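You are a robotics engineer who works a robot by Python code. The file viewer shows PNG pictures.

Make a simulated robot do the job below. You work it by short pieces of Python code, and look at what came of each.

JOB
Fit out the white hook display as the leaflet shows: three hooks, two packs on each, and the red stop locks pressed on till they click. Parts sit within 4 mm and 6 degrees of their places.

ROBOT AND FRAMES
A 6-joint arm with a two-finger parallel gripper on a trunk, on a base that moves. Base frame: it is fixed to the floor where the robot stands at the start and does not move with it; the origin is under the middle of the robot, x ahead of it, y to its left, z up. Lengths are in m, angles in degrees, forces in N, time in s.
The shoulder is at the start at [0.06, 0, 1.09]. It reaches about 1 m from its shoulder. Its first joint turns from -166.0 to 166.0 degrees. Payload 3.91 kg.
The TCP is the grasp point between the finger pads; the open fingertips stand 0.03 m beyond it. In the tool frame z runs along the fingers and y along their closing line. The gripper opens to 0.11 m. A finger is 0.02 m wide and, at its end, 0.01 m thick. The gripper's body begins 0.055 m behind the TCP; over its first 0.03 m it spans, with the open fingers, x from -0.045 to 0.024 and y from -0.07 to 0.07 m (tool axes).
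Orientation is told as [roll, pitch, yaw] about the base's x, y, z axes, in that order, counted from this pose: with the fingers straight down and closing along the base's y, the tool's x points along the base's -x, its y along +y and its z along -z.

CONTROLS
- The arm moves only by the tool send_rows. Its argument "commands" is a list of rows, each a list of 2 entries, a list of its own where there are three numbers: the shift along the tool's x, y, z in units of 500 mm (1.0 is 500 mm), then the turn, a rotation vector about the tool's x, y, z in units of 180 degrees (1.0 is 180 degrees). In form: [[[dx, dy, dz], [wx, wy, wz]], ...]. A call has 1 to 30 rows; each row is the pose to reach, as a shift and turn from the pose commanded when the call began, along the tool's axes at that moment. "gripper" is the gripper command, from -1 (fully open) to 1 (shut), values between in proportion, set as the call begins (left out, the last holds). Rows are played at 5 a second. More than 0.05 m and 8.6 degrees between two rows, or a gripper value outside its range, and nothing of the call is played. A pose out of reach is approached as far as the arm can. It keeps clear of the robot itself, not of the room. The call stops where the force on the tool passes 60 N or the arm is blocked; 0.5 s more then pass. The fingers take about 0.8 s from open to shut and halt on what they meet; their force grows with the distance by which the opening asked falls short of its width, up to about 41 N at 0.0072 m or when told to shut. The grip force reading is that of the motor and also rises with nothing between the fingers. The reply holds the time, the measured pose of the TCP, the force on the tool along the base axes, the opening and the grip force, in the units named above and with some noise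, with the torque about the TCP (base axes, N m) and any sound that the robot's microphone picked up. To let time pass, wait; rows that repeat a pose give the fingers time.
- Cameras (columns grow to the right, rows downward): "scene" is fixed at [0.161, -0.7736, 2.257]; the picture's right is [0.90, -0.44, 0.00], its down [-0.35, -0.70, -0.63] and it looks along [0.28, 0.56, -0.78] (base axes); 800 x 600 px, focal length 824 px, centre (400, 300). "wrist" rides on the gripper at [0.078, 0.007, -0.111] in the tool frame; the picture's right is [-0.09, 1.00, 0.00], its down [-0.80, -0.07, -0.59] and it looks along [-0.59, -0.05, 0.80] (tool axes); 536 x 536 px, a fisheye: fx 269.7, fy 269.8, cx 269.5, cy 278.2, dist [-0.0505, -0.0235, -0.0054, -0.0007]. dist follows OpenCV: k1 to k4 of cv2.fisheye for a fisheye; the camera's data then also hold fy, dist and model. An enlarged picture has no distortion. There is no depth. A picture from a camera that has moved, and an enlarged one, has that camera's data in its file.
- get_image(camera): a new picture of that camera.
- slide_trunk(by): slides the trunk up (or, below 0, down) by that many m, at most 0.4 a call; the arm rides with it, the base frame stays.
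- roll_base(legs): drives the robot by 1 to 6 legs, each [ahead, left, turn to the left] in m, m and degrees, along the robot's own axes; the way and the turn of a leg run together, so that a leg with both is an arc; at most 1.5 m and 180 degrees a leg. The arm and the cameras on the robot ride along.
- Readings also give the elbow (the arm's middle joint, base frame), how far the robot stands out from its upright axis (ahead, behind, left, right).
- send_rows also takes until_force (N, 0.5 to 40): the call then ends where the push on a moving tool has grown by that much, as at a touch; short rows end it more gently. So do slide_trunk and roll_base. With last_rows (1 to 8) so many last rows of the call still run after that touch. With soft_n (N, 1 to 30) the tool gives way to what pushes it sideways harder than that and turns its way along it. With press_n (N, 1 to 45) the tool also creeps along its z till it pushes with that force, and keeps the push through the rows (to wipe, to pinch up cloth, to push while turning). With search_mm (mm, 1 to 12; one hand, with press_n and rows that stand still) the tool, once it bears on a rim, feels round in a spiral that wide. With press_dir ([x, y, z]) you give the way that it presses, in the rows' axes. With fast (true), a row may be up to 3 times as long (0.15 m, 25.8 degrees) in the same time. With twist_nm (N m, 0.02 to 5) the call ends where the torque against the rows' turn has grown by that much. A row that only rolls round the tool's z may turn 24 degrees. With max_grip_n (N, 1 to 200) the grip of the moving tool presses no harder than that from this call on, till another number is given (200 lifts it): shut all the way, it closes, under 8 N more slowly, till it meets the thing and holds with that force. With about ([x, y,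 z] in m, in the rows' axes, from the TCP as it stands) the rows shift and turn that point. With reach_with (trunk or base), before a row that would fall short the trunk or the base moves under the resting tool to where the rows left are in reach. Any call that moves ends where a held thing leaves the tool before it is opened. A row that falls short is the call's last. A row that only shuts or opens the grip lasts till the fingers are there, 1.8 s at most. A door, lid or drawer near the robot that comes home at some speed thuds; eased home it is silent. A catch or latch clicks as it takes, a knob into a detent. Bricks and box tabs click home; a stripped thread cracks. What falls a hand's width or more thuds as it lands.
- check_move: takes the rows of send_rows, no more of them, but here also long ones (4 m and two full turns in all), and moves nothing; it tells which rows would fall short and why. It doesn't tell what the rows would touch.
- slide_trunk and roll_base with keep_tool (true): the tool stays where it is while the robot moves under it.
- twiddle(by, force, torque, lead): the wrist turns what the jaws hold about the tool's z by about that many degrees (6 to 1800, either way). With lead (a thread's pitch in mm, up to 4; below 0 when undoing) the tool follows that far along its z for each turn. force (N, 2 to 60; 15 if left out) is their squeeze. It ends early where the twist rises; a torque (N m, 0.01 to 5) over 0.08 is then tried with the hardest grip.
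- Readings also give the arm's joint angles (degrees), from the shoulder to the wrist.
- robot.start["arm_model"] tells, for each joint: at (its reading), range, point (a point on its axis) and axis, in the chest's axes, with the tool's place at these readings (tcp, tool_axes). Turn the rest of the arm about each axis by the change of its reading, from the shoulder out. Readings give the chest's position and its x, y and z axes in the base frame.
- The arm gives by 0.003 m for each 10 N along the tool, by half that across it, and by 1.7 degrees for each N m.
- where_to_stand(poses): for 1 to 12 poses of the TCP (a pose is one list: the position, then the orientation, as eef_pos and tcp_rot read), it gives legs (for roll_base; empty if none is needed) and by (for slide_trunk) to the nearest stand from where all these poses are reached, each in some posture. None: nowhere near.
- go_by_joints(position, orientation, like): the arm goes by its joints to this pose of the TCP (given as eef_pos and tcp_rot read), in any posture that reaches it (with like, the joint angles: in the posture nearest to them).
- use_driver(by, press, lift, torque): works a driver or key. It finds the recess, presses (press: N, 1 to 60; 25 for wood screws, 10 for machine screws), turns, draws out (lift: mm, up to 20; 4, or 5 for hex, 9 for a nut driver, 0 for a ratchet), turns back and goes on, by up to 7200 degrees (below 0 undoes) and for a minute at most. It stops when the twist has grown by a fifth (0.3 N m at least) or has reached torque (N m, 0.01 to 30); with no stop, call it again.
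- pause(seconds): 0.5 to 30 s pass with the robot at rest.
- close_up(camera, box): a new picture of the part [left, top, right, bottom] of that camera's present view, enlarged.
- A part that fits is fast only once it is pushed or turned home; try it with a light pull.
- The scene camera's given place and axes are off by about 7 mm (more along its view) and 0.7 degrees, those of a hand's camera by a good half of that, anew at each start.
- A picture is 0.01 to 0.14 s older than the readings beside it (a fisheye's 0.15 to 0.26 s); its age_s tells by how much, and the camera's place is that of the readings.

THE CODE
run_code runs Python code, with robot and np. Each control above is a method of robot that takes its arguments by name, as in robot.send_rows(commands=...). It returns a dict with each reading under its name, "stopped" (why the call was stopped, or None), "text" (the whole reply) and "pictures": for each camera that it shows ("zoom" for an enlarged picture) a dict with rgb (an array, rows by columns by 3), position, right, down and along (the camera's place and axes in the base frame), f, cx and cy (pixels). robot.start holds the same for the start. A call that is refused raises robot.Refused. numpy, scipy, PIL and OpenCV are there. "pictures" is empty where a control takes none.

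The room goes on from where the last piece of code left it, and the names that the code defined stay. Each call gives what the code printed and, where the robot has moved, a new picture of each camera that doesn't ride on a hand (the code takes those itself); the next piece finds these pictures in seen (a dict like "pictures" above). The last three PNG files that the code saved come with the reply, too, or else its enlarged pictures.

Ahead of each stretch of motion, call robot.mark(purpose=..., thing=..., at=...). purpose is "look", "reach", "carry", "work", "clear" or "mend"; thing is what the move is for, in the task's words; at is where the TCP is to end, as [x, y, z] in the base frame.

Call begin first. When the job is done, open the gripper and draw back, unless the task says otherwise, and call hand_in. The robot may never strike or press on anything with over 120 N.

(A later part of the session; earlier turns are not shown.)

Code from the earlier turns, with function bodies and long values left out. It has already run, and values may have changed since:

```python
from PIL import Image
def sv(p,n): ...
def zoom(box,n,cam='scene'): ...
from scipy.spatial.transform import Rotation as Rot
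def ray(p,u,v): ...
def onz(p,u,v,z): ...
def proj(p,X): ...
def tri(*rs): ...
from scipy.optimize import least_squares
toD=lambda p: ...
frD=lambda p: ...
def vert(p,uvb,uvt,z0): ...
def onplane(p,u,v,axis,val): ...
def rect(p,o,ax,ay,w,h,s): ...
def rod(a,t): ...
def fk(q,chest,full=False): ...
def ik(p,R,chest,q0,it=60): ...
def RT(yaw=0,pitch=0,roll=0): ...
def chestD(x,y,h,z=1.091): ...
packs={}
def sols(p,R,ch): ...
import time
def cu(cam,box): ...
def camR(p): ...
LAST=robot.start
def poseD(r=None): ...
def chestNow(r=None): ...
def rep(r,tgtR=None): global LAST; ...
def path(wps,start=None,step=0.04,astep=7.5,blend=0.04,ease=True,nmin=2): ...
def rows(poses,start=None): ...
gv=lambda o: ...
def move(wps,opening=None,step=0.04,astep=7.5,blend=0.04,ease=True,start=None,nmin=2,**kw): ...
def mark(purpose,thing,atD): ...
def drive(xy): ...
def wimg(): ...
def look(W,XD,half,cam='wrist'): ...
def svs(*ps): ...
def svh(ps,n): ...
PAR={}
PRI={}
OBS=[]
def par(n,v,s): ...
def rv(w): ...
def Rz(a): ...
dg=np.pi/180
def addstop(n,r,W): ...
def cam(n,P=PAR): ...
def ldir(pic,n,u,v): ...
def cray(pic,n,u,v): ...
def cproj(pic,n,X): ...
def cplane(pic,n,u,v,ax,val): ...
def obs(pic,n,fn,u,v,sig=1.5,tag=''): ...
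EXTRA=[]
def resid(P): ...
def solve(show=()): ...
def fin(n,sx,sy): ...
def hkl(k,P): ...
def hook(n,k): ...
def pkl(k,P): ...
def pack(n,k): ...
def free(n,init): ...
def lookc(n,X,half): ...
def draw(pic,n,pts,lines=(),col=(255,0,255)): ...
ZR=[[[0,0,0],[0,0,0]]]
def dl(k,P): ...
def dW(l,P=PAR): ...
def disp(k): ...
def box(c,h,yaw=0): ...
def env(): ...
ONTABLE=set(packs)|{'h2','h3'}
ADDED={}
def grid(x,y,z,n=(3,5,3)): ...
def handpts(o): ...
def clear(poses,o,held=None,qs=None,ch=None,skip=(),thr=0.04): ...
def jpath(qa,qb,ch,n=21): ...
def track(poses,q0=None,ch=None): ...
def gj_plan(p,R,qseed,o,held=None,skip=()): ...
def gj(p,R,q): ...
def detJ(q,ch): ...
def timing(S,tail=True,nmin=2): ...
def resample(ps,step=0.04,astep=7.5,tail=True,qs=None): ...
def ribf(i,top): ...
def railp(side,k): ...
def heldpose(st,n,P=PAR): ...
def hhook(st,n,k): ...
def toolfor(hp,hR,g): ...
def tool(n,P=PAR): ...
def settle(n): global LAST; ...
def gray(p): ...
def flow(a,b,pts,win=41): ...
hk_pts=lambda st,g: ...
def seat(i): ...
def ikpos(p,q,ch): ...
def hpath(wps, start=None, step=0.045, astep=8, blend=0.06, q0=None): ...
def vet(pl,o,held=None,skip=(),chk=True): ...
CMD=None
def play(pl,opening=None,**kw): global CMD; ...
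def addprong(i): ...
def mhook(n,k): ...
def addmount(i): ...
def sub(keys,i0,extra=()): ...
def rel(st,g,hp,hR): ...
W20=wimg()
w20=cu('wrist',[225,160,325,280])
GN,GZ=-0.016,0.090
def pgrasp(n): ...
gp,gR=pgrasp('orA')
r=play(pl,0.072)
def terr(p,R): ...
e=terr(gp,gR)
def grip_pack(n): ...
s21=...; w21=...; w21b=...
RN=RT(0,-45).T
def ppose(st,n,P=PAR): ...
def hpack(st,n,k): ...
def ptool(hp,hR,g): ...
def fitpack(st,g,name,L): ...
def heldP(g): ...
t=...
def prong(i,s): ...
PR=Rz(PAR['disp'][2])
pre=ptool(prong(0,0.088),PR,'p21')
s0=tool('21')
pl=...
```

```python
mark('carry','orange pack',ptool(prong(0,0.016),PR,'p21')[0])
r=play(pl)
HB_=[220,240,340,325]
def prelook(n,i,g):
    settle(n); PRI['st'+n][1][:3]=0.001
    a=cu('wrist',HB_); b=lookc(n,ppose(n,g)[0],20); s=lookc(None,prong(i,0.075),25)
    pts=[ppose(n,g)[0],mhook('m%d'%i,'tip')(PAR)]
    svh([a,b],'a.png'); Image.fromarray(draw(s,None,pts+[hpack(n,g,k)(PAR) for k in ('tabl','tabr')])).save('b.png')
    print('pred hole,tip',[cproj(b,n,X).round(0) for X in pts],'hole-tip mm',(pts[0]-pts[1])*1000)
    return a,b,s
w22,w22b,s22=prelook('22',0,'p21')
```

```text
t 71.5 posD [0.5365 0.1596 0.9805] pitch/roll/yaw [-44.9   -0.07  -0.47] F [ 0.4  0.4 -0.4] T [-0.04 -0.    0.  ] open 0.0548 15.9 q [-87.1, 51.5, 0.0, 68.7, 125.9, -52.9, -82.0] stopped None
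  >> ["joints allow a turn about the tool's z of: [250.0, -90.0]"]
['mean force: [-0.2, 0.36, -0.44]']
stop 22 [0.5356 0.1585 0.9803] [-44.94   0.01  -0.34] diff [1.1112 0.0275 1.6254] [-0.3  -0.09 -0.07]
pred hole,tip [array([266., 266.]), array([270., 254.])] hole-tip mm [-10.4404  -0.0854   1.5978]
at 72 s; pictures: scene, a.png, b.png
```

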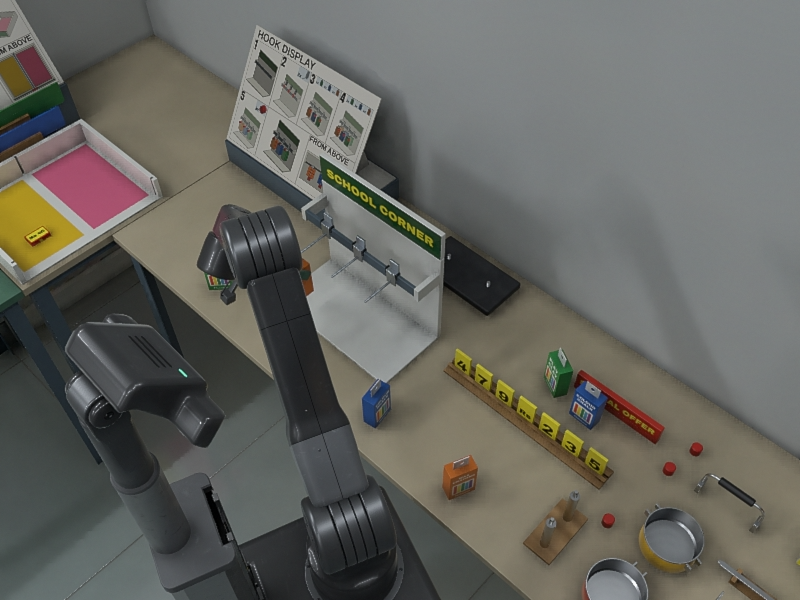

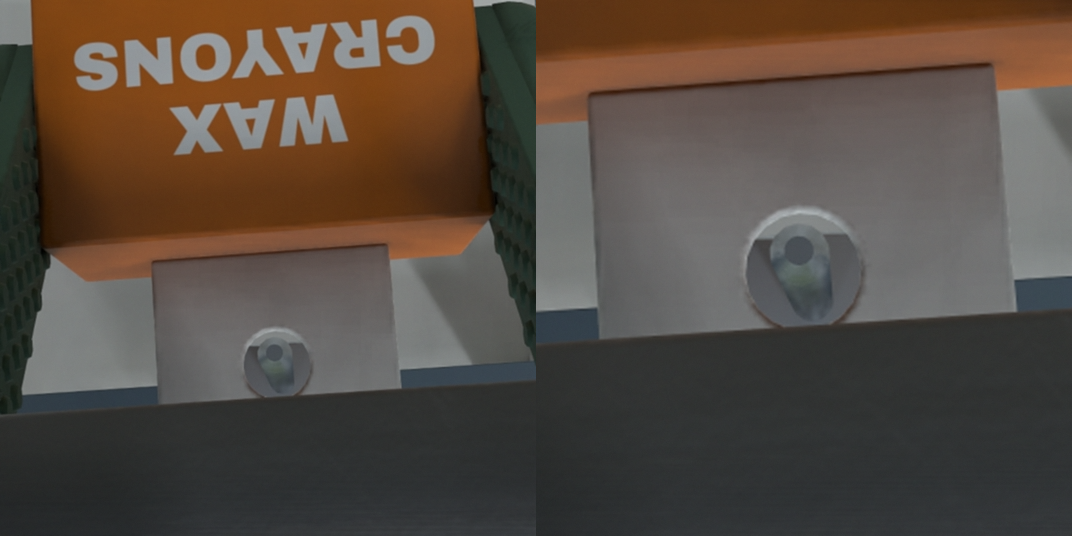

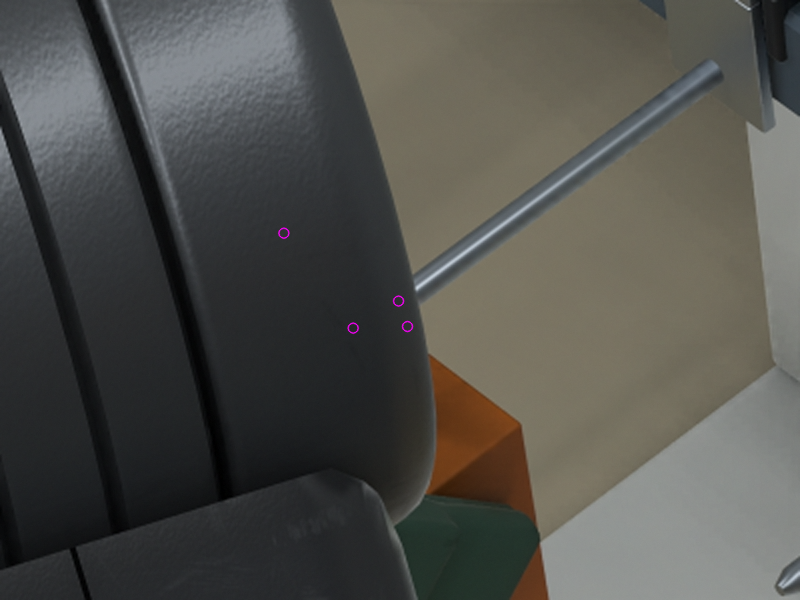

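```python
def thread(n,i,g,L,s_end):
    i0=len(OBS)
    for pic,st,fn,u,v in L: obs(pic,st,fn,u,v,2)
    sub(['st'+n],i0); off=ppose(n,g)[0]-prong(i,0.0755); print('hole-tip mm',off*1000)
    pl=hpath([ptool(prong(i,0.079),PR,g),ptool(prong(i,s_end+0.008),PR,g),ptool(prong(i,s_end)+[0,0,-0.0016],PR,g)],tool(n),step=0.006,blend=0.002)
    return play(pl,until_force=4)
r=thread('22',0,'p21',[(w22b,'22',mhook('m0','tip'),263,250),(s22,None,hpack('22','p21','btr'),522,424)],0.016)
def postlook(n,i,g,s_end):
    W=wimg(); addstop(n,LAST,W); print('hole err mm',(ppose(n,g)[0]-prong(i,s_end))*1000)
    a=cu('wrist',HB_); s=lookc(None,prong(i,0.035),30); sv(a,'a.png'); sv(s,'b.png'); return a,s
w23,s23=postlook('23',0,'p21',0.016)
```

```text
sub cost 1.6 []
  st22 [-0.0017  0.0006  0.0004  0.     -0.     -0.    ] +- [0.0004 0.0002 0.0002 0.0014 0.0014 0.0014]
hole-tip mm [-11.8951   0.4712   2.0376]
t 75.6 posD [0.6066 0.1571 0.9765] pitch/roll/yaw [-44.9   -0.07  -0.47] F [ 0.  -0.4  0. ] T [ 0.02 -0.02  0.01] open 0.0548 15.2 q [-80.7, 54.4, 0.0, 63.4, 127.0, -49.8, -88.8] stopped None
  >> ["joints allow a turn about the tool's z of: [260.0, -80.0]"]
stop 23 [0.6064 0.1574 0.976 ] [-44.92   0.02  -0.35] diff [ 0.4697 -0.5636  0.9258] [-0.31 -0.05 -0.04]
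hole err mm [ 1.1287 -0.7095 -3.2933]
at 76 s; pictures: scene, a.png, b.png
```

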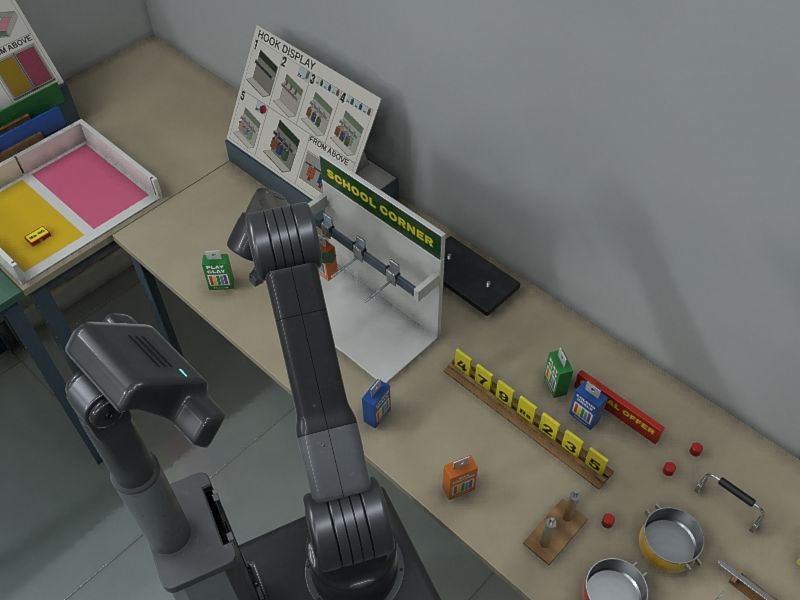

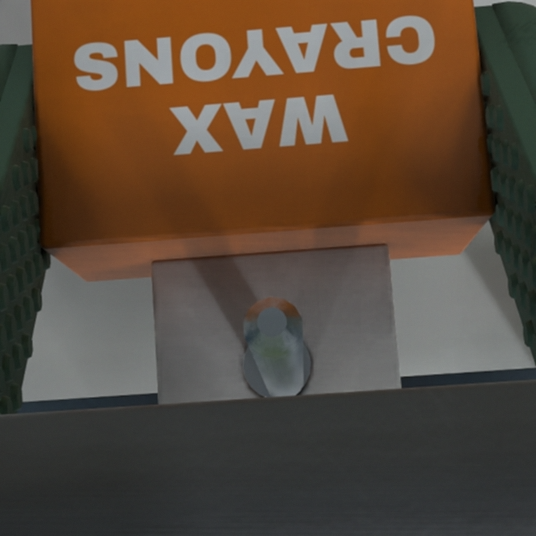

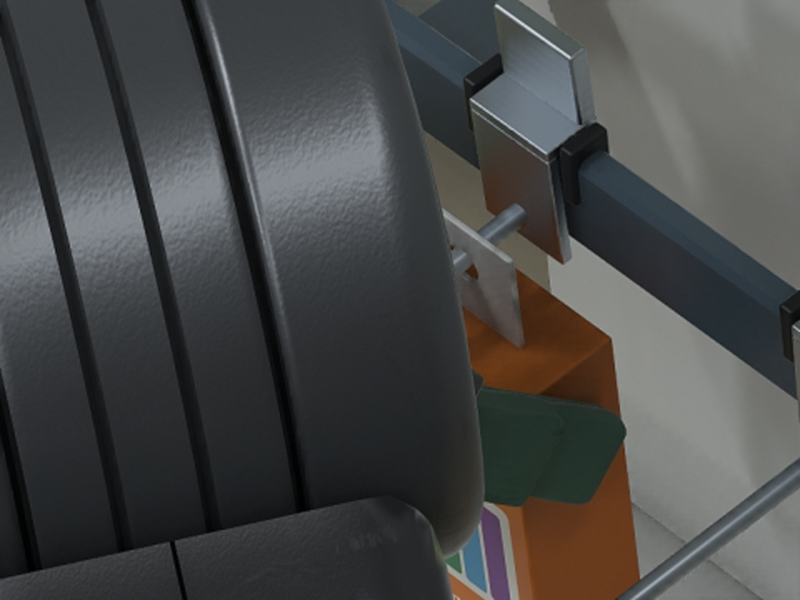

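```python
def placed(n,i,g,L,s_end):
    i0=len(OBS); PRI['st'+n][1][:3]=0.0012
    for pic,st,fn,u,v in L: obs(pic,st,fn,u,v,2)
    sub(['st'+n],i0); print('hole err mm',(ppose(n,g)[0]-prong(i,s_end))*1000); del OBS[i0:]
placed('23',0,'p21',[(s23,None,hpack('23','p21','btr'),611,337),(s23,None,hpack('23','p21','tabr'),514,261),(w23,'23',mhook('m0','tip'),272,321)],0.016)
def addhung(i,s): 
    c=prong(i,s); ADDED['pk%d_%d'%(i,s*1000)]=box(c+[0,0,-0.0615],[0.015,0.028,0.045]); ADDED['tb%d_%d'%(i,s*1000)]=box(c+[0,0,-0.003],[0.001,0.016,0.014])
addhung(0,0.016)
gp,gR=pgrasp('blA'); s0=CMD
pl=hpath([(s0[0]+[-0.085,0,0.04],s0[1]),([0.49,0.0,1.03],None),(gp-gR[:,2]*0.05+[0,0,0.05],gR,[-31,51,0,125,-92,-45,6]),(gp,gR)],s0); c=vet(pl,0.072); print(np.round(pl['qr'][::2]))
```

```text
sub cost 5.3 []
  st23 [-0.0022 -0.0002  0.0022  0.0002  0.0004 -0.0004] +- [0.0004 0.0002 0.0002 0.0014 0.0014 0.0014]
hole err mm [-1.1127 -0.9656 -1.0684]
clear 61 [(('fing', 'blA'), (0.0077, 59)), (('fing', 'pk0_16'), (0.0079, 1)), (('body', 'prong0'), (0.0141, 0)), (('fing', 'blAtab'), (0.0188, 58)), (('fing', 'tb0_16'), (0.0204, 0)), (('fing', 'prong1'), (0.0214, 13)), (('fing', 'rail'), (0.0231, 0))]
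track end [-35.  52.   0. 129. -84. -45.  -2.] maxerr 0.0 max dq 11.8 min|j6| 45.1
rows 26 plan end [-35.  52.   0. 129. -84. -45.  -2.] dev 0.0 every row is in reach
[[ -82.   53.    0.   65.  127.  -51.  -88.]
 [ -89.   47.    0.   72.  121.  -55.  -82.]
 [ -93.   46.    0.   81.  103.  -55.  -74.]
 [ -95.   44.    0.   91.   84.  -54.  -65.]
 [ -95.   43.    0.  103.   63.  -54.  -56.]
 [ -92.   40.    0.  114.   40.  -53.  -46.]
 [ -85.   38.    0.  124.   17.  -52.  -36.]
 [ -75.   36.    0.  130.   -7.  -52.  -26.]
 [ -63.   36.    0.  134.  -30.  -51.  -16.]
 [ -50.   36.    0.  135.  -54.  -50.   -6.]
 [ -37.   36.    0.  134.  -77.  -50.    5.]
 [ -27.   37.    0.  131. -101.  -48.   14.]
 [ -33.   49.    0.  130.  -88.  -45.    1.]]
at 76 s; pictures: scene
```

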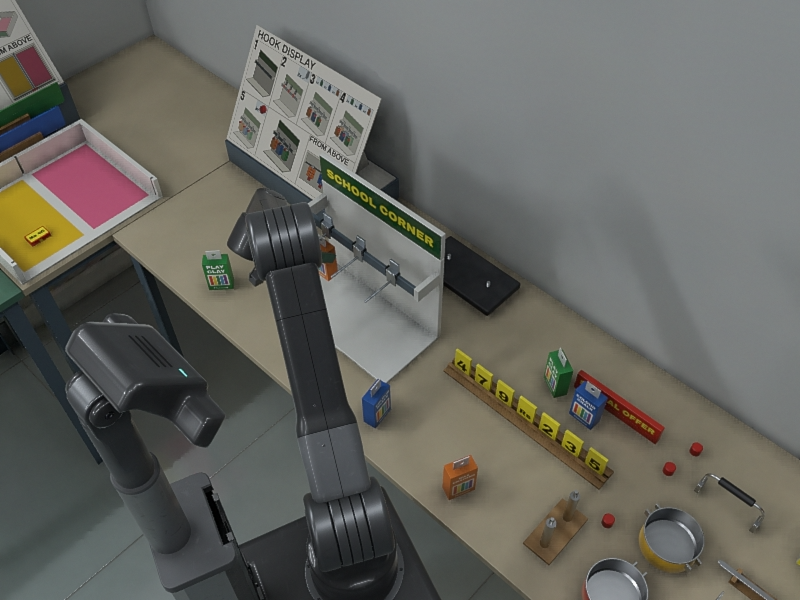

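```python
def release(thing,o=0.072):
    mark('clear',thing,CMD[0]+[-0.085,0,0.04] if CMD else poseD()[0]); return rep(robot.send_rows(commands=ZR,gripper=gv(o)))
release('orange pack')
mark('reach','blue pack',gp); r=play(pl); e=terr(gp,gR)
def gripshots(n):
    grip_pack(n); a=cu('wrist',[180,110,370,330]); b=cu('wrist',HB_); s=cu('scene',[290,205,410,315]); svh([a,b],'a.png'); sv(s,'b.png'); return a,b,s
if abs(e[1])<0.003 and not r['stopped']: w24,w24b,s24=gripshots('24')
```

```text
t 76.2 posD [0.6064 0.1572 0.976 ] pitch/roll/yaw [-44.9   -0.14  -1.04] F [-0.2 -0.5  0.1] T [-0.02  0.01  0.  ] open 0.0716 0.1 q [-80.7, 54.6, 0.0, 63.2, 127.1, -50.3, -88.5] stopped None
  >> ['mean force: [-0.13, -0.3, -0.08]', "joints allow a turn about the tool's z of: [260.0, -80.0]"]
t 81.9 posD [ 0.4808 -0.1602  0.8898] pitch/roll/yaw [-45.1    0.21  98.41] F [ 0.6  0.2 -0.4] T [-0.02  0.01  0.01] open 0.0716 0.0 q [-35.1, 52.0, 0.0, 129.3, -83.6, -45.2, -1.6] stopped None
  >> ["joints allow a turn about the tool's z of: [170.0, -170.0]"]
tool err mm [-0.1331 -0.9927  0.5952]
t 83.5 posD [ 0.4809 -0.1602  0.89  ] pitch/roll/yaw [-45.     0.42  98.52] F [-0.7  1.3  2.6] T [ 0.04  0.03 -0.05] open 0.0551 14.9 q [-35.0, 51.9, 0.0, 129.2, -84.1, -45.1, -1.0] stopped None
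  >> ['mean force: [-0.18, -0.07, 0.46]', "joints allow a turn about the tool's z of: [170.0, -170.0]"]
stop 24 [ 0.4807 -0.1623  0.8895] [-45.05   0.5   98.6 ] diff [0.4257 4.1832 0.9195] [-0.22 -0.1   0.  ]
at 84 s; pictures: scene, a.png, b.png
```

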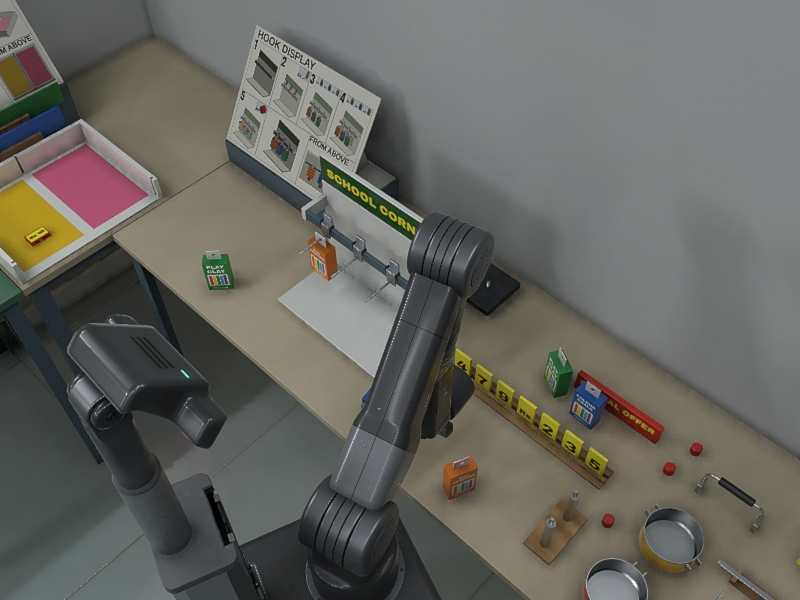

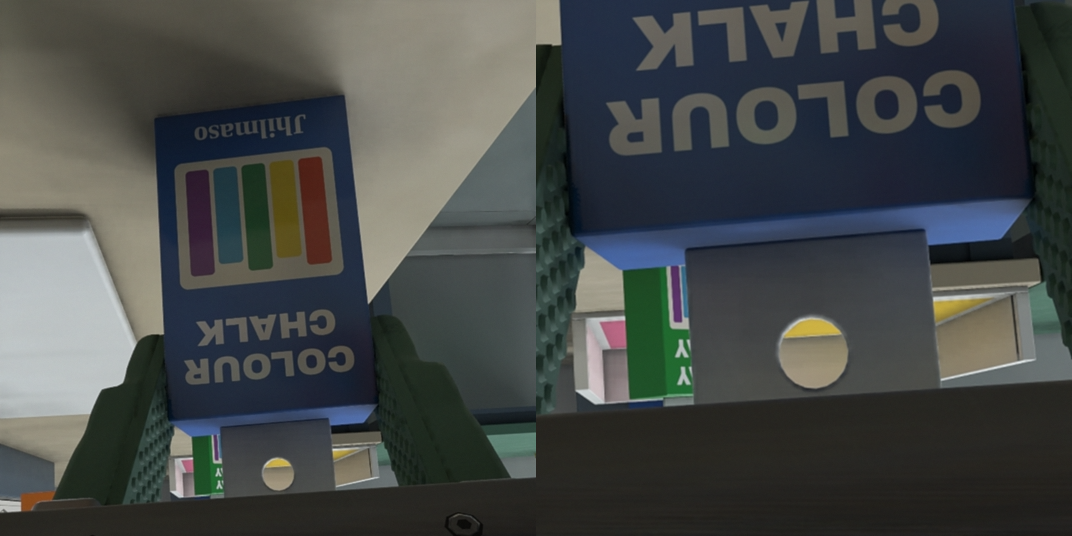

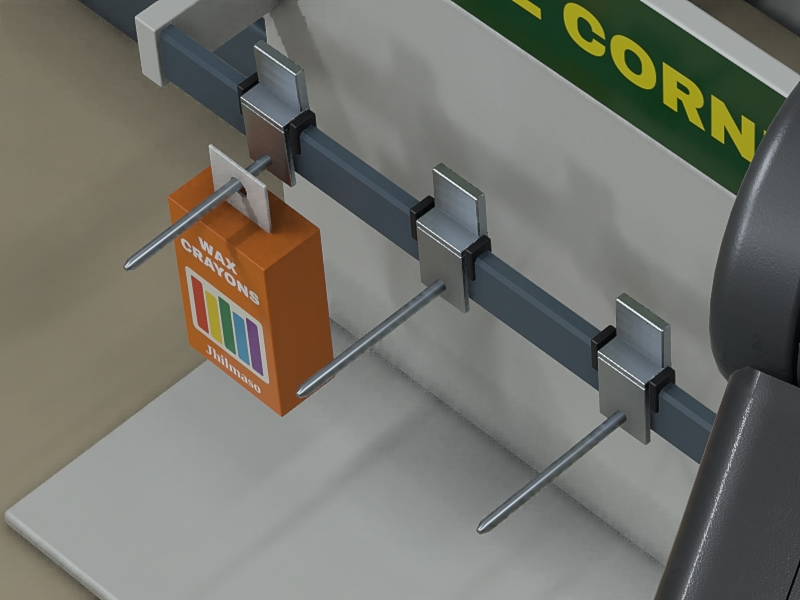

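```python
def hung(pic,i,L,s=0.03,st=None):
    def X(x,k): return prong(i,x[0])+[0,x[1],-0.0022]+Rot.from_euler('xyz',x[2:5],degrees=True).as_matrix()@(pkl(k,PAR)-pkl('hole',PAR))
    f=lambda x:np.r_[np.concatenate([cproj(pic,st,X(x,k))-[u,v] for k,u,v in L]),x[1]/0.0007]
    q=least_squares(f,[s,0,0,0,0],x_scale=[.001,.001,1,1,1]); print('hung',i,'s,y mm',q.x[:2]*1000,'roll,pitch,yaw',(q.x[2:]-[0,0,PAR['disp'][2]]).round(1),'rms',np.sqrt(np.mean(q.fun**2)).round(1))
hung(s24,0,[('ftl',168,195),('ftr',265,271),('btr',319,230),('fbr',282,416),('fbl',190,343),('tabl',209,145),('tabr',268,191)])
print([cproj(s24,None,mhook('m%d'%i,'tip')(PAR)).round(0) for i in range(3)])
fitpack('24','p24','blA',[(w24,'fbl',344,95),(w24,'fbr',155,117),(w24b,'ftl',496,198),(w24b,'ftr',39,235),(w24b,'btl',465,239),(w24b,'btr',84,269),(w24b,'hole',277,353)])
ONTABLE.discard('blA')
QP=[-80,45,0,85,118,-45,-78]
pre=ptool(prong(1,0.088),PR,'p24'); s0=tool('24')
pl=hpath([(s0[0]+[0,0,0.05],s0[1]),(pre[0]+[-0.03,0,0],pre[1],QP),pre],s0); c=vet(pl,0.056,heldP('p24'),skip=('table',))
print('tilt',max(np.degrees(np.arccos((R@RN)[2,2])) for p,R in pl['dense']),'low',[round((p+heldP('p24')@R.T)[:,2].min(),3) for p,R in pl['poses']])
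```

```text
hung 0 s,y mm [17.1107 -2.0898] roll,pitch,yaw [ 1.2 -1.1 -0.6] rms 1.4
[array([125., 264.]), array([298., 394.]), array([479., 531.])]
expected [-0.0227  0.0008  0.0021]
sub cost 9.1 []
  p24 [-0.023   0.0002  0.0015 -0.0001  0.0084 -0.0079] +- [0.0003 0.0001 0.0004 0.0056 0.0057 0.0044]
clear 61 [(('held', 'prong1'), (0.012, 60)), (('cam', 'orBtab'), (0.0252, 0)), (('fing', 'prong2'), (0.026, 36)), (('cam', 'orB'), (0.0276, 0)), (('fing', 'prong1'), (0.0315, 60)), (('held', 'prong2'), (0.0344, 34))]
track end [-84.  44.   0.  85. 118. -46. -73.] maxerr 0.0 max dq 11.6 min|j6| 45.0
rows 22 plan end [-84.  44.   0.  85. 118. -46. -73.] dev 0.0 every row is in reach
tilt 27.33081013745078 low [np.float64(0.818), np.float64(0.846), np.float64(0.854), np.float64(0.855), np.float64(0.857), np.float64(0.858), np.float64(0.86), np.float64(0.862), np.float64(0.865), np.float64(0.868), np.float64(0.871), np.float64(0.874), np.float64(0.877), np.float64(0.879), np.float64(0.881), np.float64(0.883), np.float64(0.884), np.float64(0.885), np.float64(0.887), np.float64(0.889), np.float64(0.891), np.float64(0.891)]
at 84 s; pictures: scene
```

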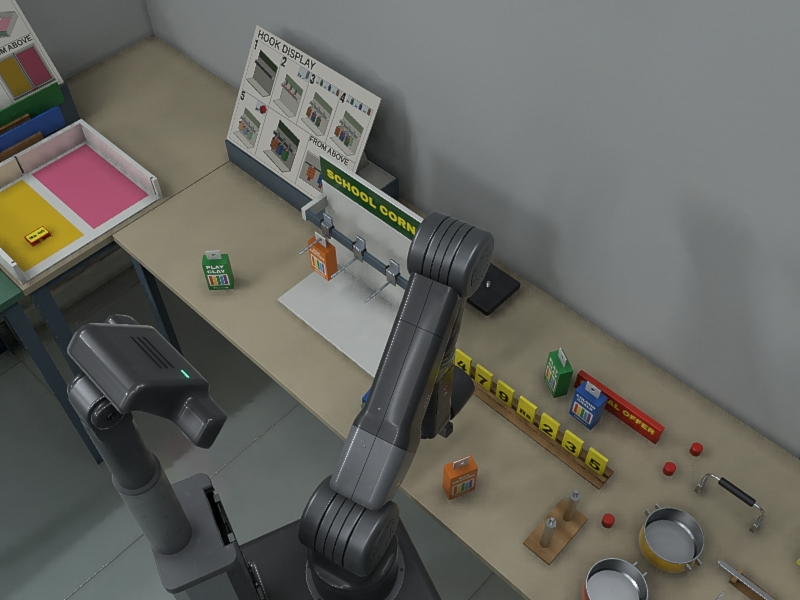

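```python
mark('carry','blue pack',ptool(prong(1,0.016),PR,'p24')[0])
r=play(pl); w25,w25b,s25=prelook('25',1,'p24')
```

```text
t 88.4 posD [0.5331 0.0625 0.9814] pitch/roll/yaw [-45.7    0.56  -0.53] F [ 0.8  0.4 -1.6] T [ 0.01 -0.    0.01] open 0.0549 16.2 q [-83.6, 43.9, 0.0, 85.1, 117.8, -45.8, -73.2] stopped None
  >> ["joints allow a turn about the tool's z of: [240.0, -100.0]"]
['mean force: [0.05, -0.09, -0.85]']
stop 25 [0.5335 0.0635 0.9799] [-45.66   0.5   -0.36] diff [-0.6729 -2.4201  2.3807] [-0.08 -0.11 -0.05]
pred hole,tip [array([266., 266.]), array([262., 279.])] hole-tip mm [-14.7889   0.7458  -0.1071]
at 89 s; pictures: scene, a.png, b.png
```

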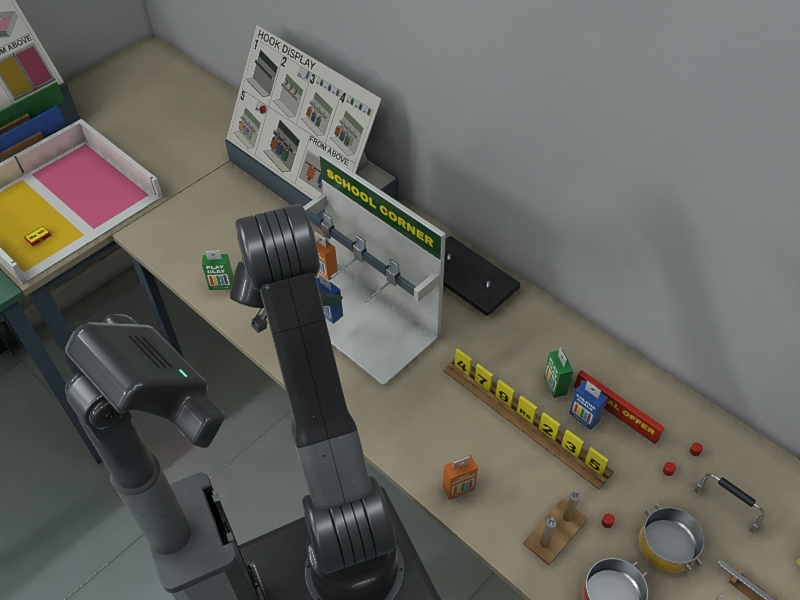

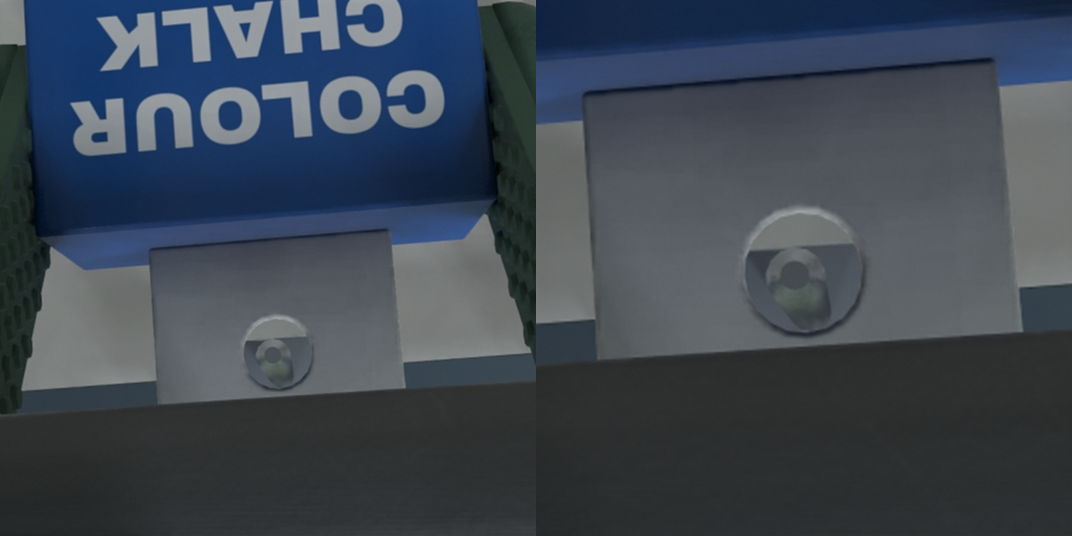

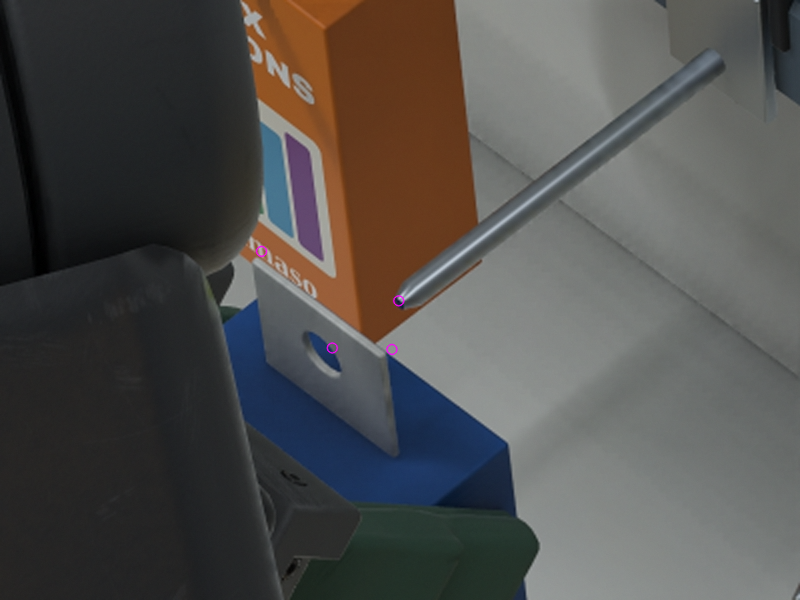

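```python
r=thread('25',1,'p24',[(w25b,'25',mhook('m1','tip'),258,274),(s25,None,hpack('25','p24','btr'),508,444),(s25,None,hpack('25','p24','tabr'),385,353),(s25,None,hpack('25','p24','tabl'),255,258)],0.016)
w26,s26=postlook('26',1,'p24',0.016)
```

```text
sub cost 2.8 []
  st25 [-0.0014  0.0003  0.0004 -0.     -0.0002  0.0002] +- [0.0002 0.0002 0.0002 0.0014 0.0014 0.0014]
hole-tip mm [-15.9434   1.0049   0.294 ]
t 92.5 posD [0.6092 0.0621 0.9795] pitch/roll/yaw [-45.6    0.21  -0.99] F [ 0.6  0.6 -1. ] T [ 0.02  0.05 -0.01] open 0.0549 16.1 q [-76.0, 46.9, 0.0, 78.9, 119.3, -42.4, -81.4] stopped None
  >> ["joints allow a turn about the tool's z of: [250.0, -90.0]"]
stop 26 [0.6089 0.0622 0.9788] [-45.59   0.28  -0.89] diff [ 0.6969 -0.2163  1.4916] [-0.24  0.03 -0.03]
hole err mm [ 1.3778 -0.1366 -1.643 ]
at 92 s; pictures: scene, a.png, b.png
```

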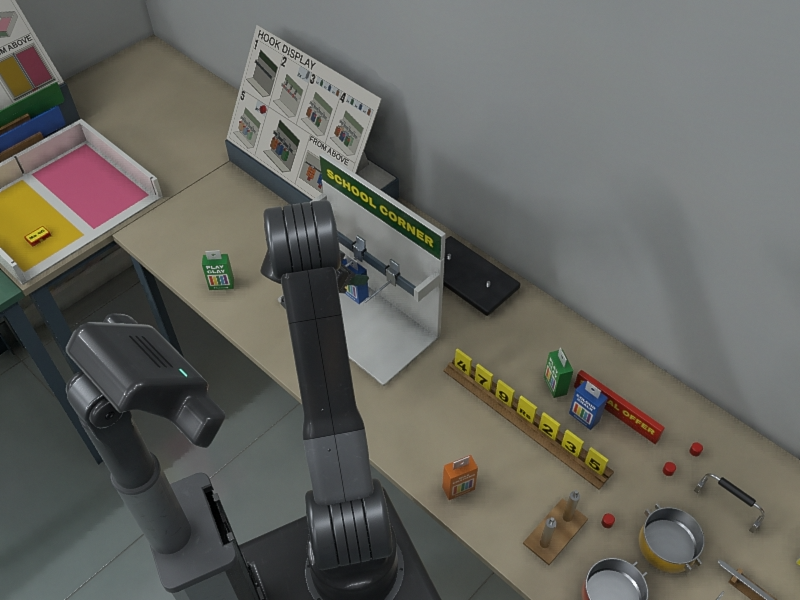

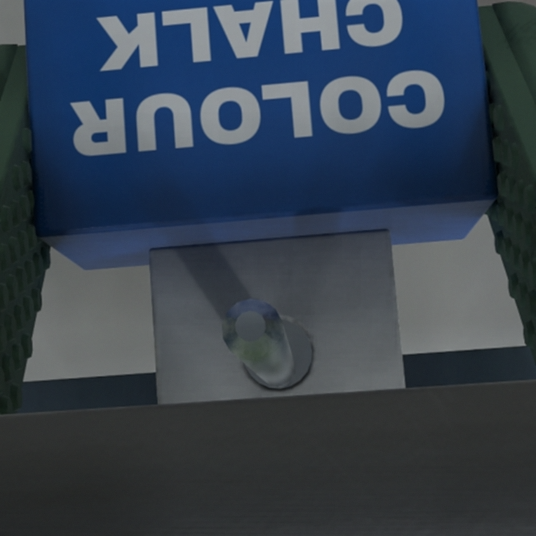

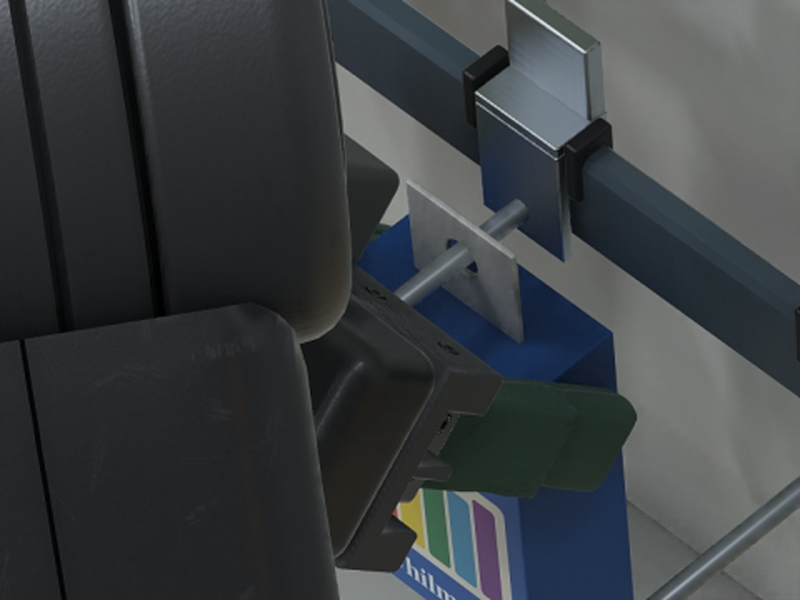

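```python
placed('26',1,'p24',[(s26,None,hpack('26','p24','btr'),613,333),(s26,None,hpack('26','p24','tabr'),516,257),(s26,None,hpack('26','p24','tabl'),408,180),(w26,'26',mhook('m1','tip'),251,325)],0.016)
addhung(1,0.016)
gp,gR=pgrasp('grA'); s0=CMD
pl=hpath([(s0[0]+[-0.09,0,0.04],s0[1]),([0.47,0.2,1.0],None),(gp-gR[:,2]*0.06+[0,0,0.01],gR,[-87,69,0,50,141,-22,-129]),(gp,gR)],s0); c=vet(pl,0.072); print(np.round(pl['qr'][::2]))
```

```text
sub cost 3.3 []
  st26 [-0.0018  0.0005 -0.0002  0.      0.0002 -0.0003] +- [0.0003 0.0002 0.0002 0.0014 0.0014 0.0014]
hole err mm [-0.4056  0.3673 -1.8944]
clear 61 [(('fing', 'pk1_16'), (0.0078, 0)), (('fing', 'grA'), (0.0079, 57)), (('body', 'prong1'), (0.0132, 0)), (('fing', 'pk0_16'), (0.0166, 0)), (('fing', 'prong1'), (0.0178, 15)), (('fing', 'rail'), (0.0198, 0)), (('fing', 'grAtab'), (0.0199, 57))]
track end [ -91.   68.    0.   53.  135.  -24. -120.] maxerr 0.0 max dq 5.9 min|j6| 23.5
rows 12 plan end [ -91.   68.    0.   53.  135.  -24. -120.] dev 0.0 every row is in reach
[[ -78.   45.    0.   81.  119.  -43.  -80.]
 [ -84.   41.    0.   84.  122.  -46.  -80.]
 [ -89.   43.    0.   80.  125.  -41.  -91.]
 [ -91.   49.    0.   72.  129.  -34. -102.]
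 [ -92.   57.    0.   64.  132.  -27. -114.]
 [ -92.   66.    0.   55.  134.  -24. -119.]]
at 92 s; pictures: scene
```

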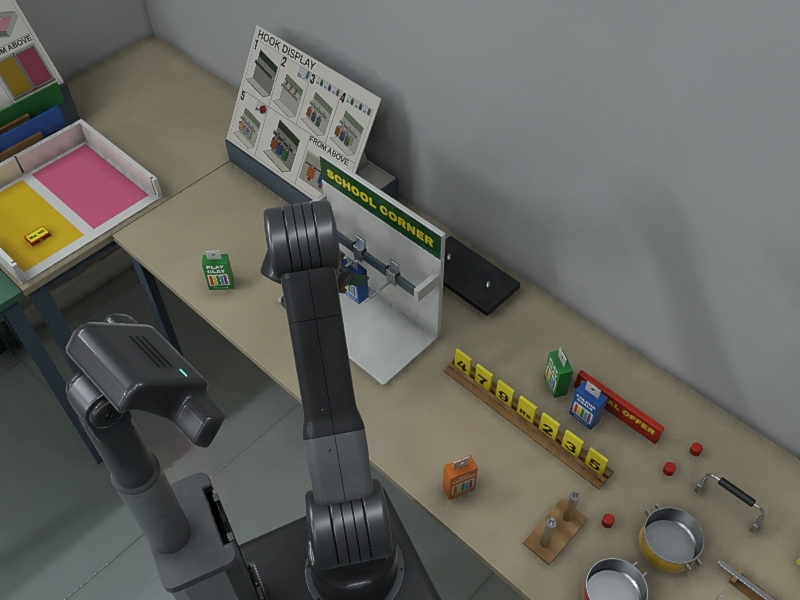

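```python
release('blue pack')
mark('reach','green pack',gp); r=play(pl); e=terr(gp,gR)
if abs(e[1])<0.003 and not r['stopped']: w27,w27b,s27=gripshots('27')
```

```text
t 93.0 posD [0.6089 0.0623 0.9799] pitch/roll/yaw [-45.4    0.21  -0.99] F [-0.1 -0.1  0.6] T [0.03 0.03 0.02] open 0.0716 0.1 q [-76.0, 46.9, 0.0, 78.9, 119.4, -42.5, -81.6] stopped None
  >> ['mean force: [-0.06, -0.06, -0.05]', "joints allow a turn about the tool's z of: [250.0, -90.0]"]
t 95.9 posD [0.4735 0.3546 0.8888] pitch/roll/yaw [-44.9   -0.07  45.93] F [ 0.4 -1.   0. ] T [ 0.02 -0.04  0.03] open 0.0716 0.2 q [-91.1, 67.8, 0.0, 52.1, 135.3, -24.0, -120.6] stopped None
  >> ["joints allow a turn about the tool's z of: [290.0, -50.0]"]
tool err mm [-0.8494 -0.073   2.7256]
t 97.6 posD [0.475  0.3549 0.8886] pitch/roll/yaw [-44.6   -0.36  46.05] F [ 0.   0.4 -0.4] T [-0.    0.02 -0.02] open 0.0551 16.1 q [-91.0, 67.9, 0.0, 51.9, 135.8, -24.3, -121.3] stopped None
  >> ['mean force: [-0.03, -0.03, -0.19]', "joints allow a turn about the tool's z of: [290.0, -50.0]"]
stop 27 [0.4744 0.3541 0.8886] [-44.65  -0.28  46.11] diff [1.3344 1.6425 0.0628] [-0.18 -0.1   0.02]
at 98 s; pictures: scene, a.png, b.png
```

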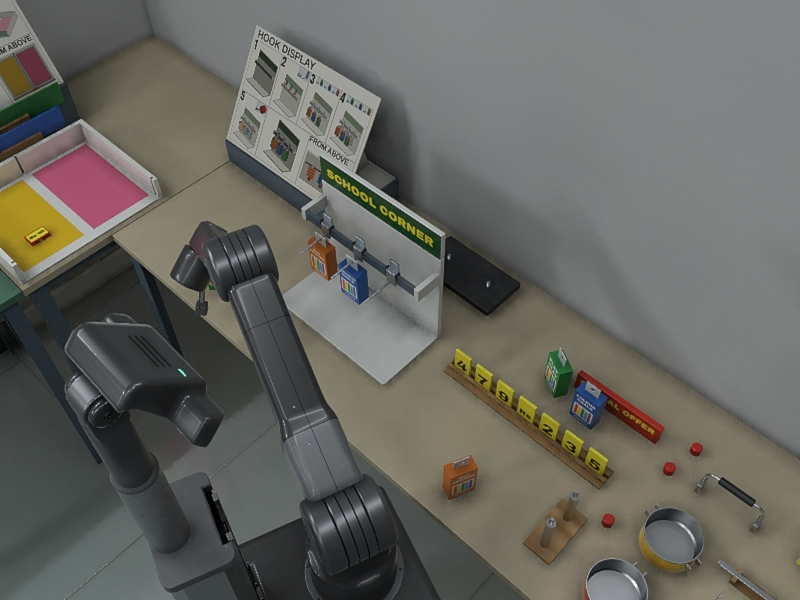

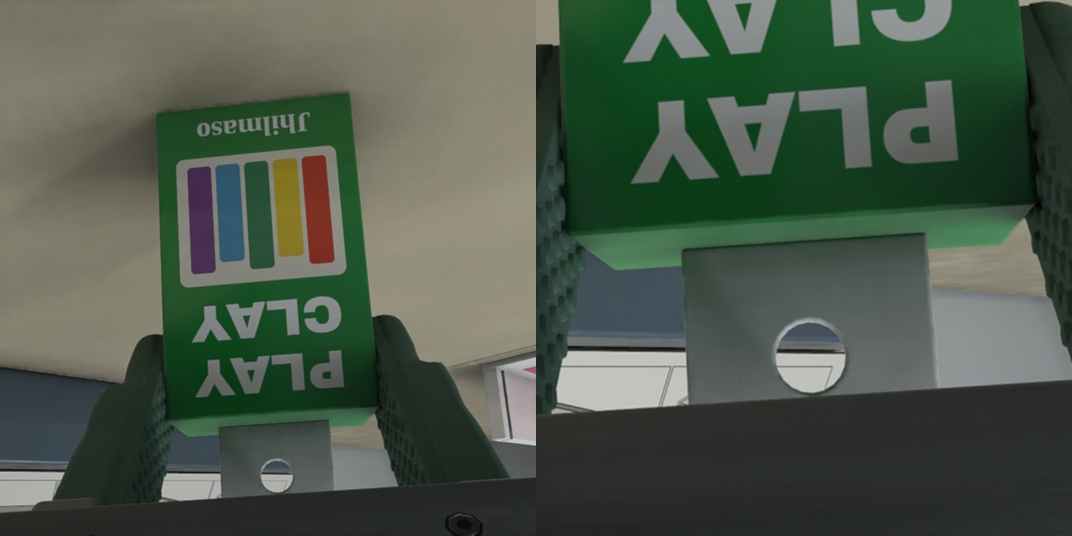

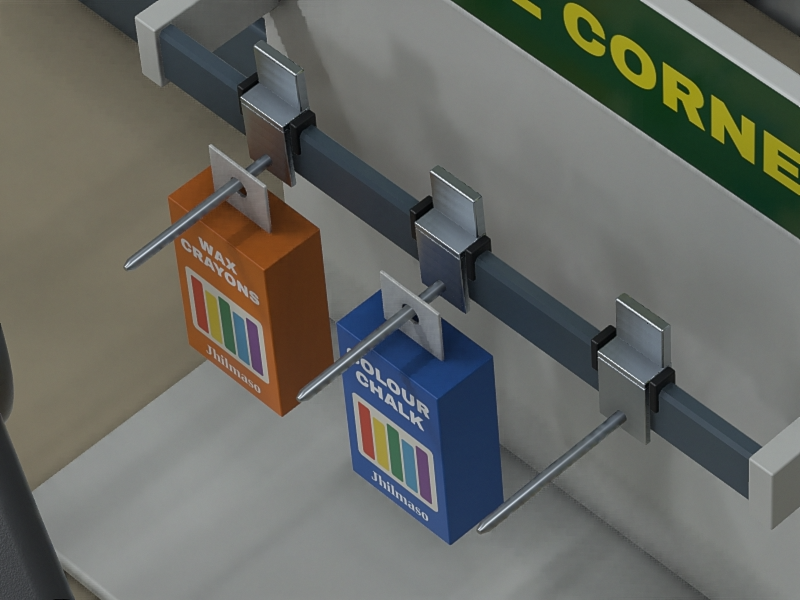

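```python
fitpack('27','p27','grA',[(w27,'fbl',350,93),(w27,'fbr',157,112),(w27b,'ftl',499,203),(w27b,'ftr',31,234),(w27b,'btl',466,244),(w27b,'btr',78,270),(w27b,'hole',274,356)])
ONTABLE.discard('grA')
pre=ptool(prong(2,0.087),PR,'p27'); s0=tool('27')
pl=hpath([(s0[0]+[0,0,0.05],s0[1]),([0.485,0.03,0.98],None),(pre[0]+[-0.025,0,0],pre[1],QP),pre],s0); c=vet(pl,0.056,heldP('p27'),skip=('table',))
print('tilt',max(np.degrees(np.arccos((R@RN)[2,2])) for p,R in pl['dense']),'low',np.round([(p+heldP('p27')@R.T)[:,2].min() for p,R in pl['poses']],3))
if c>0.009:
    mark('carry','green pack',ptool(prong(2,0.016),PR,'p27')[0])
    r=play(pl); w28,w28b,s28=prelook('28',2,'p27')
```

```text
expected [-0.0203  0.001  -0.0018]
sub cost 5.5 []
  p27 [-0.0215 -0.0002 -0.0011 -0.0064  0.0029  0.005 ] +- [0.0003 0.0001 0.0004 0.0055 0.0052 0.0042]
clear 61 [(('held', 'prong2'), (0.0117, 60)), (('fing', 'prong2'), (0.0298, 60))]
track end [-78.  38.   0.  98. 110. -39. -68.] maxerr 0.0 max dq 7.0 min|j6| 25.0
rows 12 plan end [-78.  38.   0.  98. 110. -39. -68.] dev 0.0 every row is in reach
tilt 4.831109103452969 low [0.818 0.841 0.857 0.862 0.867 0.872 0.878 0.883 0.888 0.891 0.892 0.892]
t 100.5 posD [ 0.5401 -0.0327  0.9787] pitch/roll/yaw [-45.1   -0.21  -0.31] F [ 0.3  0.1 -0.9] T [-0.    0.02  0.01] open 0.0549 14.8 q [-77.5, 37.8, 0.0, 98.4, 109.3, -38.8, -67.4] stopped None
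  >> ["joints allow a turn about the tool's z of: [240.0, -100.0]"]
['mean force: [0.12, 0.04, -0.89]']
stop 28 [ 0.5399 -0.0334  0.9777] [-45.14  -0.15  -0.23] diff [ 2.6053 -0.1255 -0.4346] [-0.21 -0.08 -0.03]
pred hole,tip [array([267., 266.]), array([285., 298.])] hole-tip mm [-10.4909  -1.0137  -1.9498]
at 101 s; pictures: scene, a.png, b.png
```

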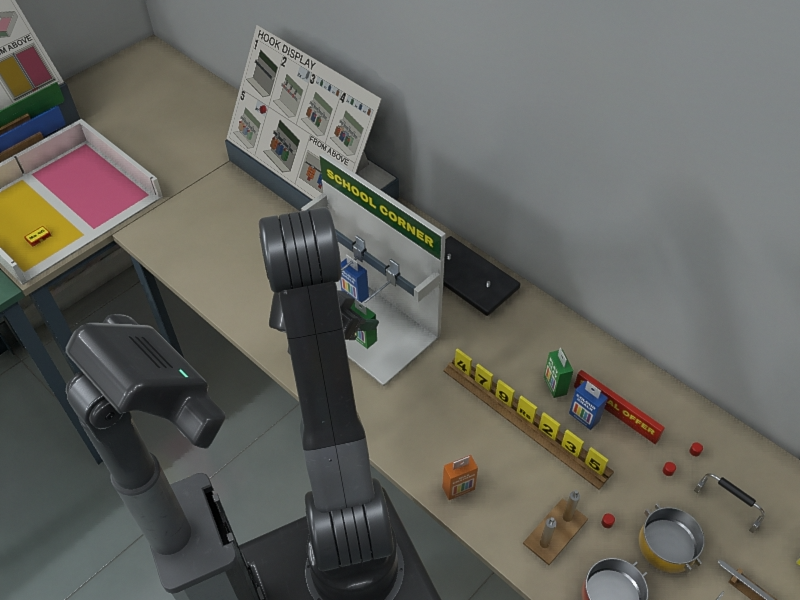

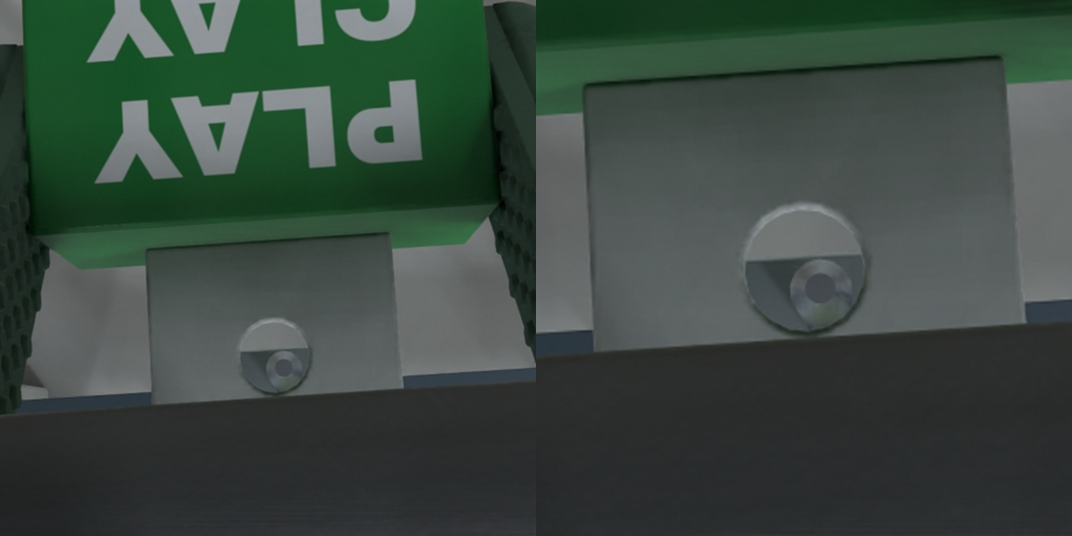

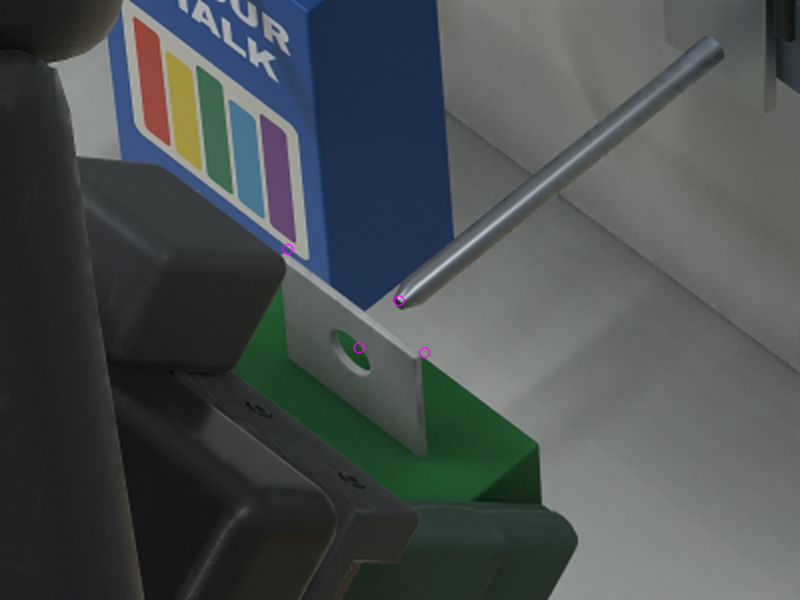

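```python
r=thread('28',2,'p27',[(w28b,'28',mhook('m2','tip'),284,288),(s28,None,hpack('28','p27','btr'),539,444),(s28,None,hpack('28','p27','tabr'),419,357)],0.016)
w29,s29=postlook('29',2,'p27',0.016)
addhung(2,0.016)
gp,gR=pgrasp('orB'); s0=CMD
pl=hpath([(s0[0]+[-0.09,0,0.04],s0[1]),([0.48,-0.2,1.02],None),(gp-gR[:,2]*0.04+[0,0,0.055],gR,[12,51,0,133,-96,-44,-6]),(gp,gR)],s0); c=vet(pl,0.072); print(np.round(pl['qr'][::2]))
```

```text
sub cost 1.8 []
  st28 [-0.0012  0.      0.0008  0.0001 -0.0002  0.    ] +- [0.0003 0.0001 0.0002 0.0014 0.0014 0.0014]
hole-tip mm [-11.4534  -0.9747  -1.1479]
t 104.5 posD [ 0.6102 -0.0327  0.9776] pitch/roll/yaw [-45.4   -0.49  -0.6 ] F [ 1.4 -0.4 -0.5] T [-0.01  0.01  0.01] open 0.0549 15.0 q [-69.8, 40.9, 0.0, 91.7, 110.8, -35.3, -76.0] stopped None
  >> ["joints allow a turn about the tool's z of: [250.0, -90.0]"]
stop 29 [ 0.6101 -0.0326  0.9773] [-45.31  -0.4   -0.53] diff [ 0.2497 -0.1991  0.6541] [-0.22  0.19  0.03]
hole err mm [ 0.3246 -0.0878 -2.5686]
clear 61 [(('fing', 'orB'), (0.0068, 58)), (('fing', 'pk2_16'), (0.0078, 1)), (('body', 'prong2'), (0.0102, 0)), (('fing', 'pk1_16'), (0.0153, 0)), (('fing', 'orBtab'), (0.017, 57)), (('fing', 'rail'), (0.0182, 0)), (('fing', 'tb2_16'), (0.0199, 0))]
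track end [ 15.  53.   0. 139. -91. -44. -16.] maxerr 0.0 max dq 11.9 min|j6| 36.4
rows 26 plan end [ 15.  53.   0. 139. -91. -44. -16.] dev 0.0 would fall short: row 13, 14, 15, 16, 17, 18, 19, 20, 21, 22, 23, 24, 25, 26 (row 13: the arm would meet the robot's body; short by 0.017 m and 3.0 degrees; another posture of the arm reaches the last pose; with reach_with the robot looks for a place from which the rows are in reach)
[[ -72.   39.    0.   93.  111.  -36.  -76.]
 [ -80.   32.    0.  101.  109.  -42.  -72.]
 [ -83.   31.    0.  110.   91.  -43.  -65.]
 [ -84.   30.    0.  119.   72.  -44.  -58.]
 [ -82.   29.    0.  129.   49.  -44.  -50.]
 [ -75.   27.    0.  138.   25.  -45.  -42.]
 [ -62.   26.    0.  145.    1.  -46.  -34.]
 [ -45.   26.    0.  148.  -22.  -46.  -25.]
 [ -25.   28.    0.  150.  -46.  -47.  -17.]
 [  -4.   30.    0.  149.  -70.  -48.   -8.]
 [  14.   33.    0.  145.  -94.  -49.   -0.]
 [  25.   38.    0.  139. -114.  -47.    4.]
 [  17.   50.    0.  139.  -95.  -44.  -13.]]
at 104 s; pictures: scene, a.png, b.png
```

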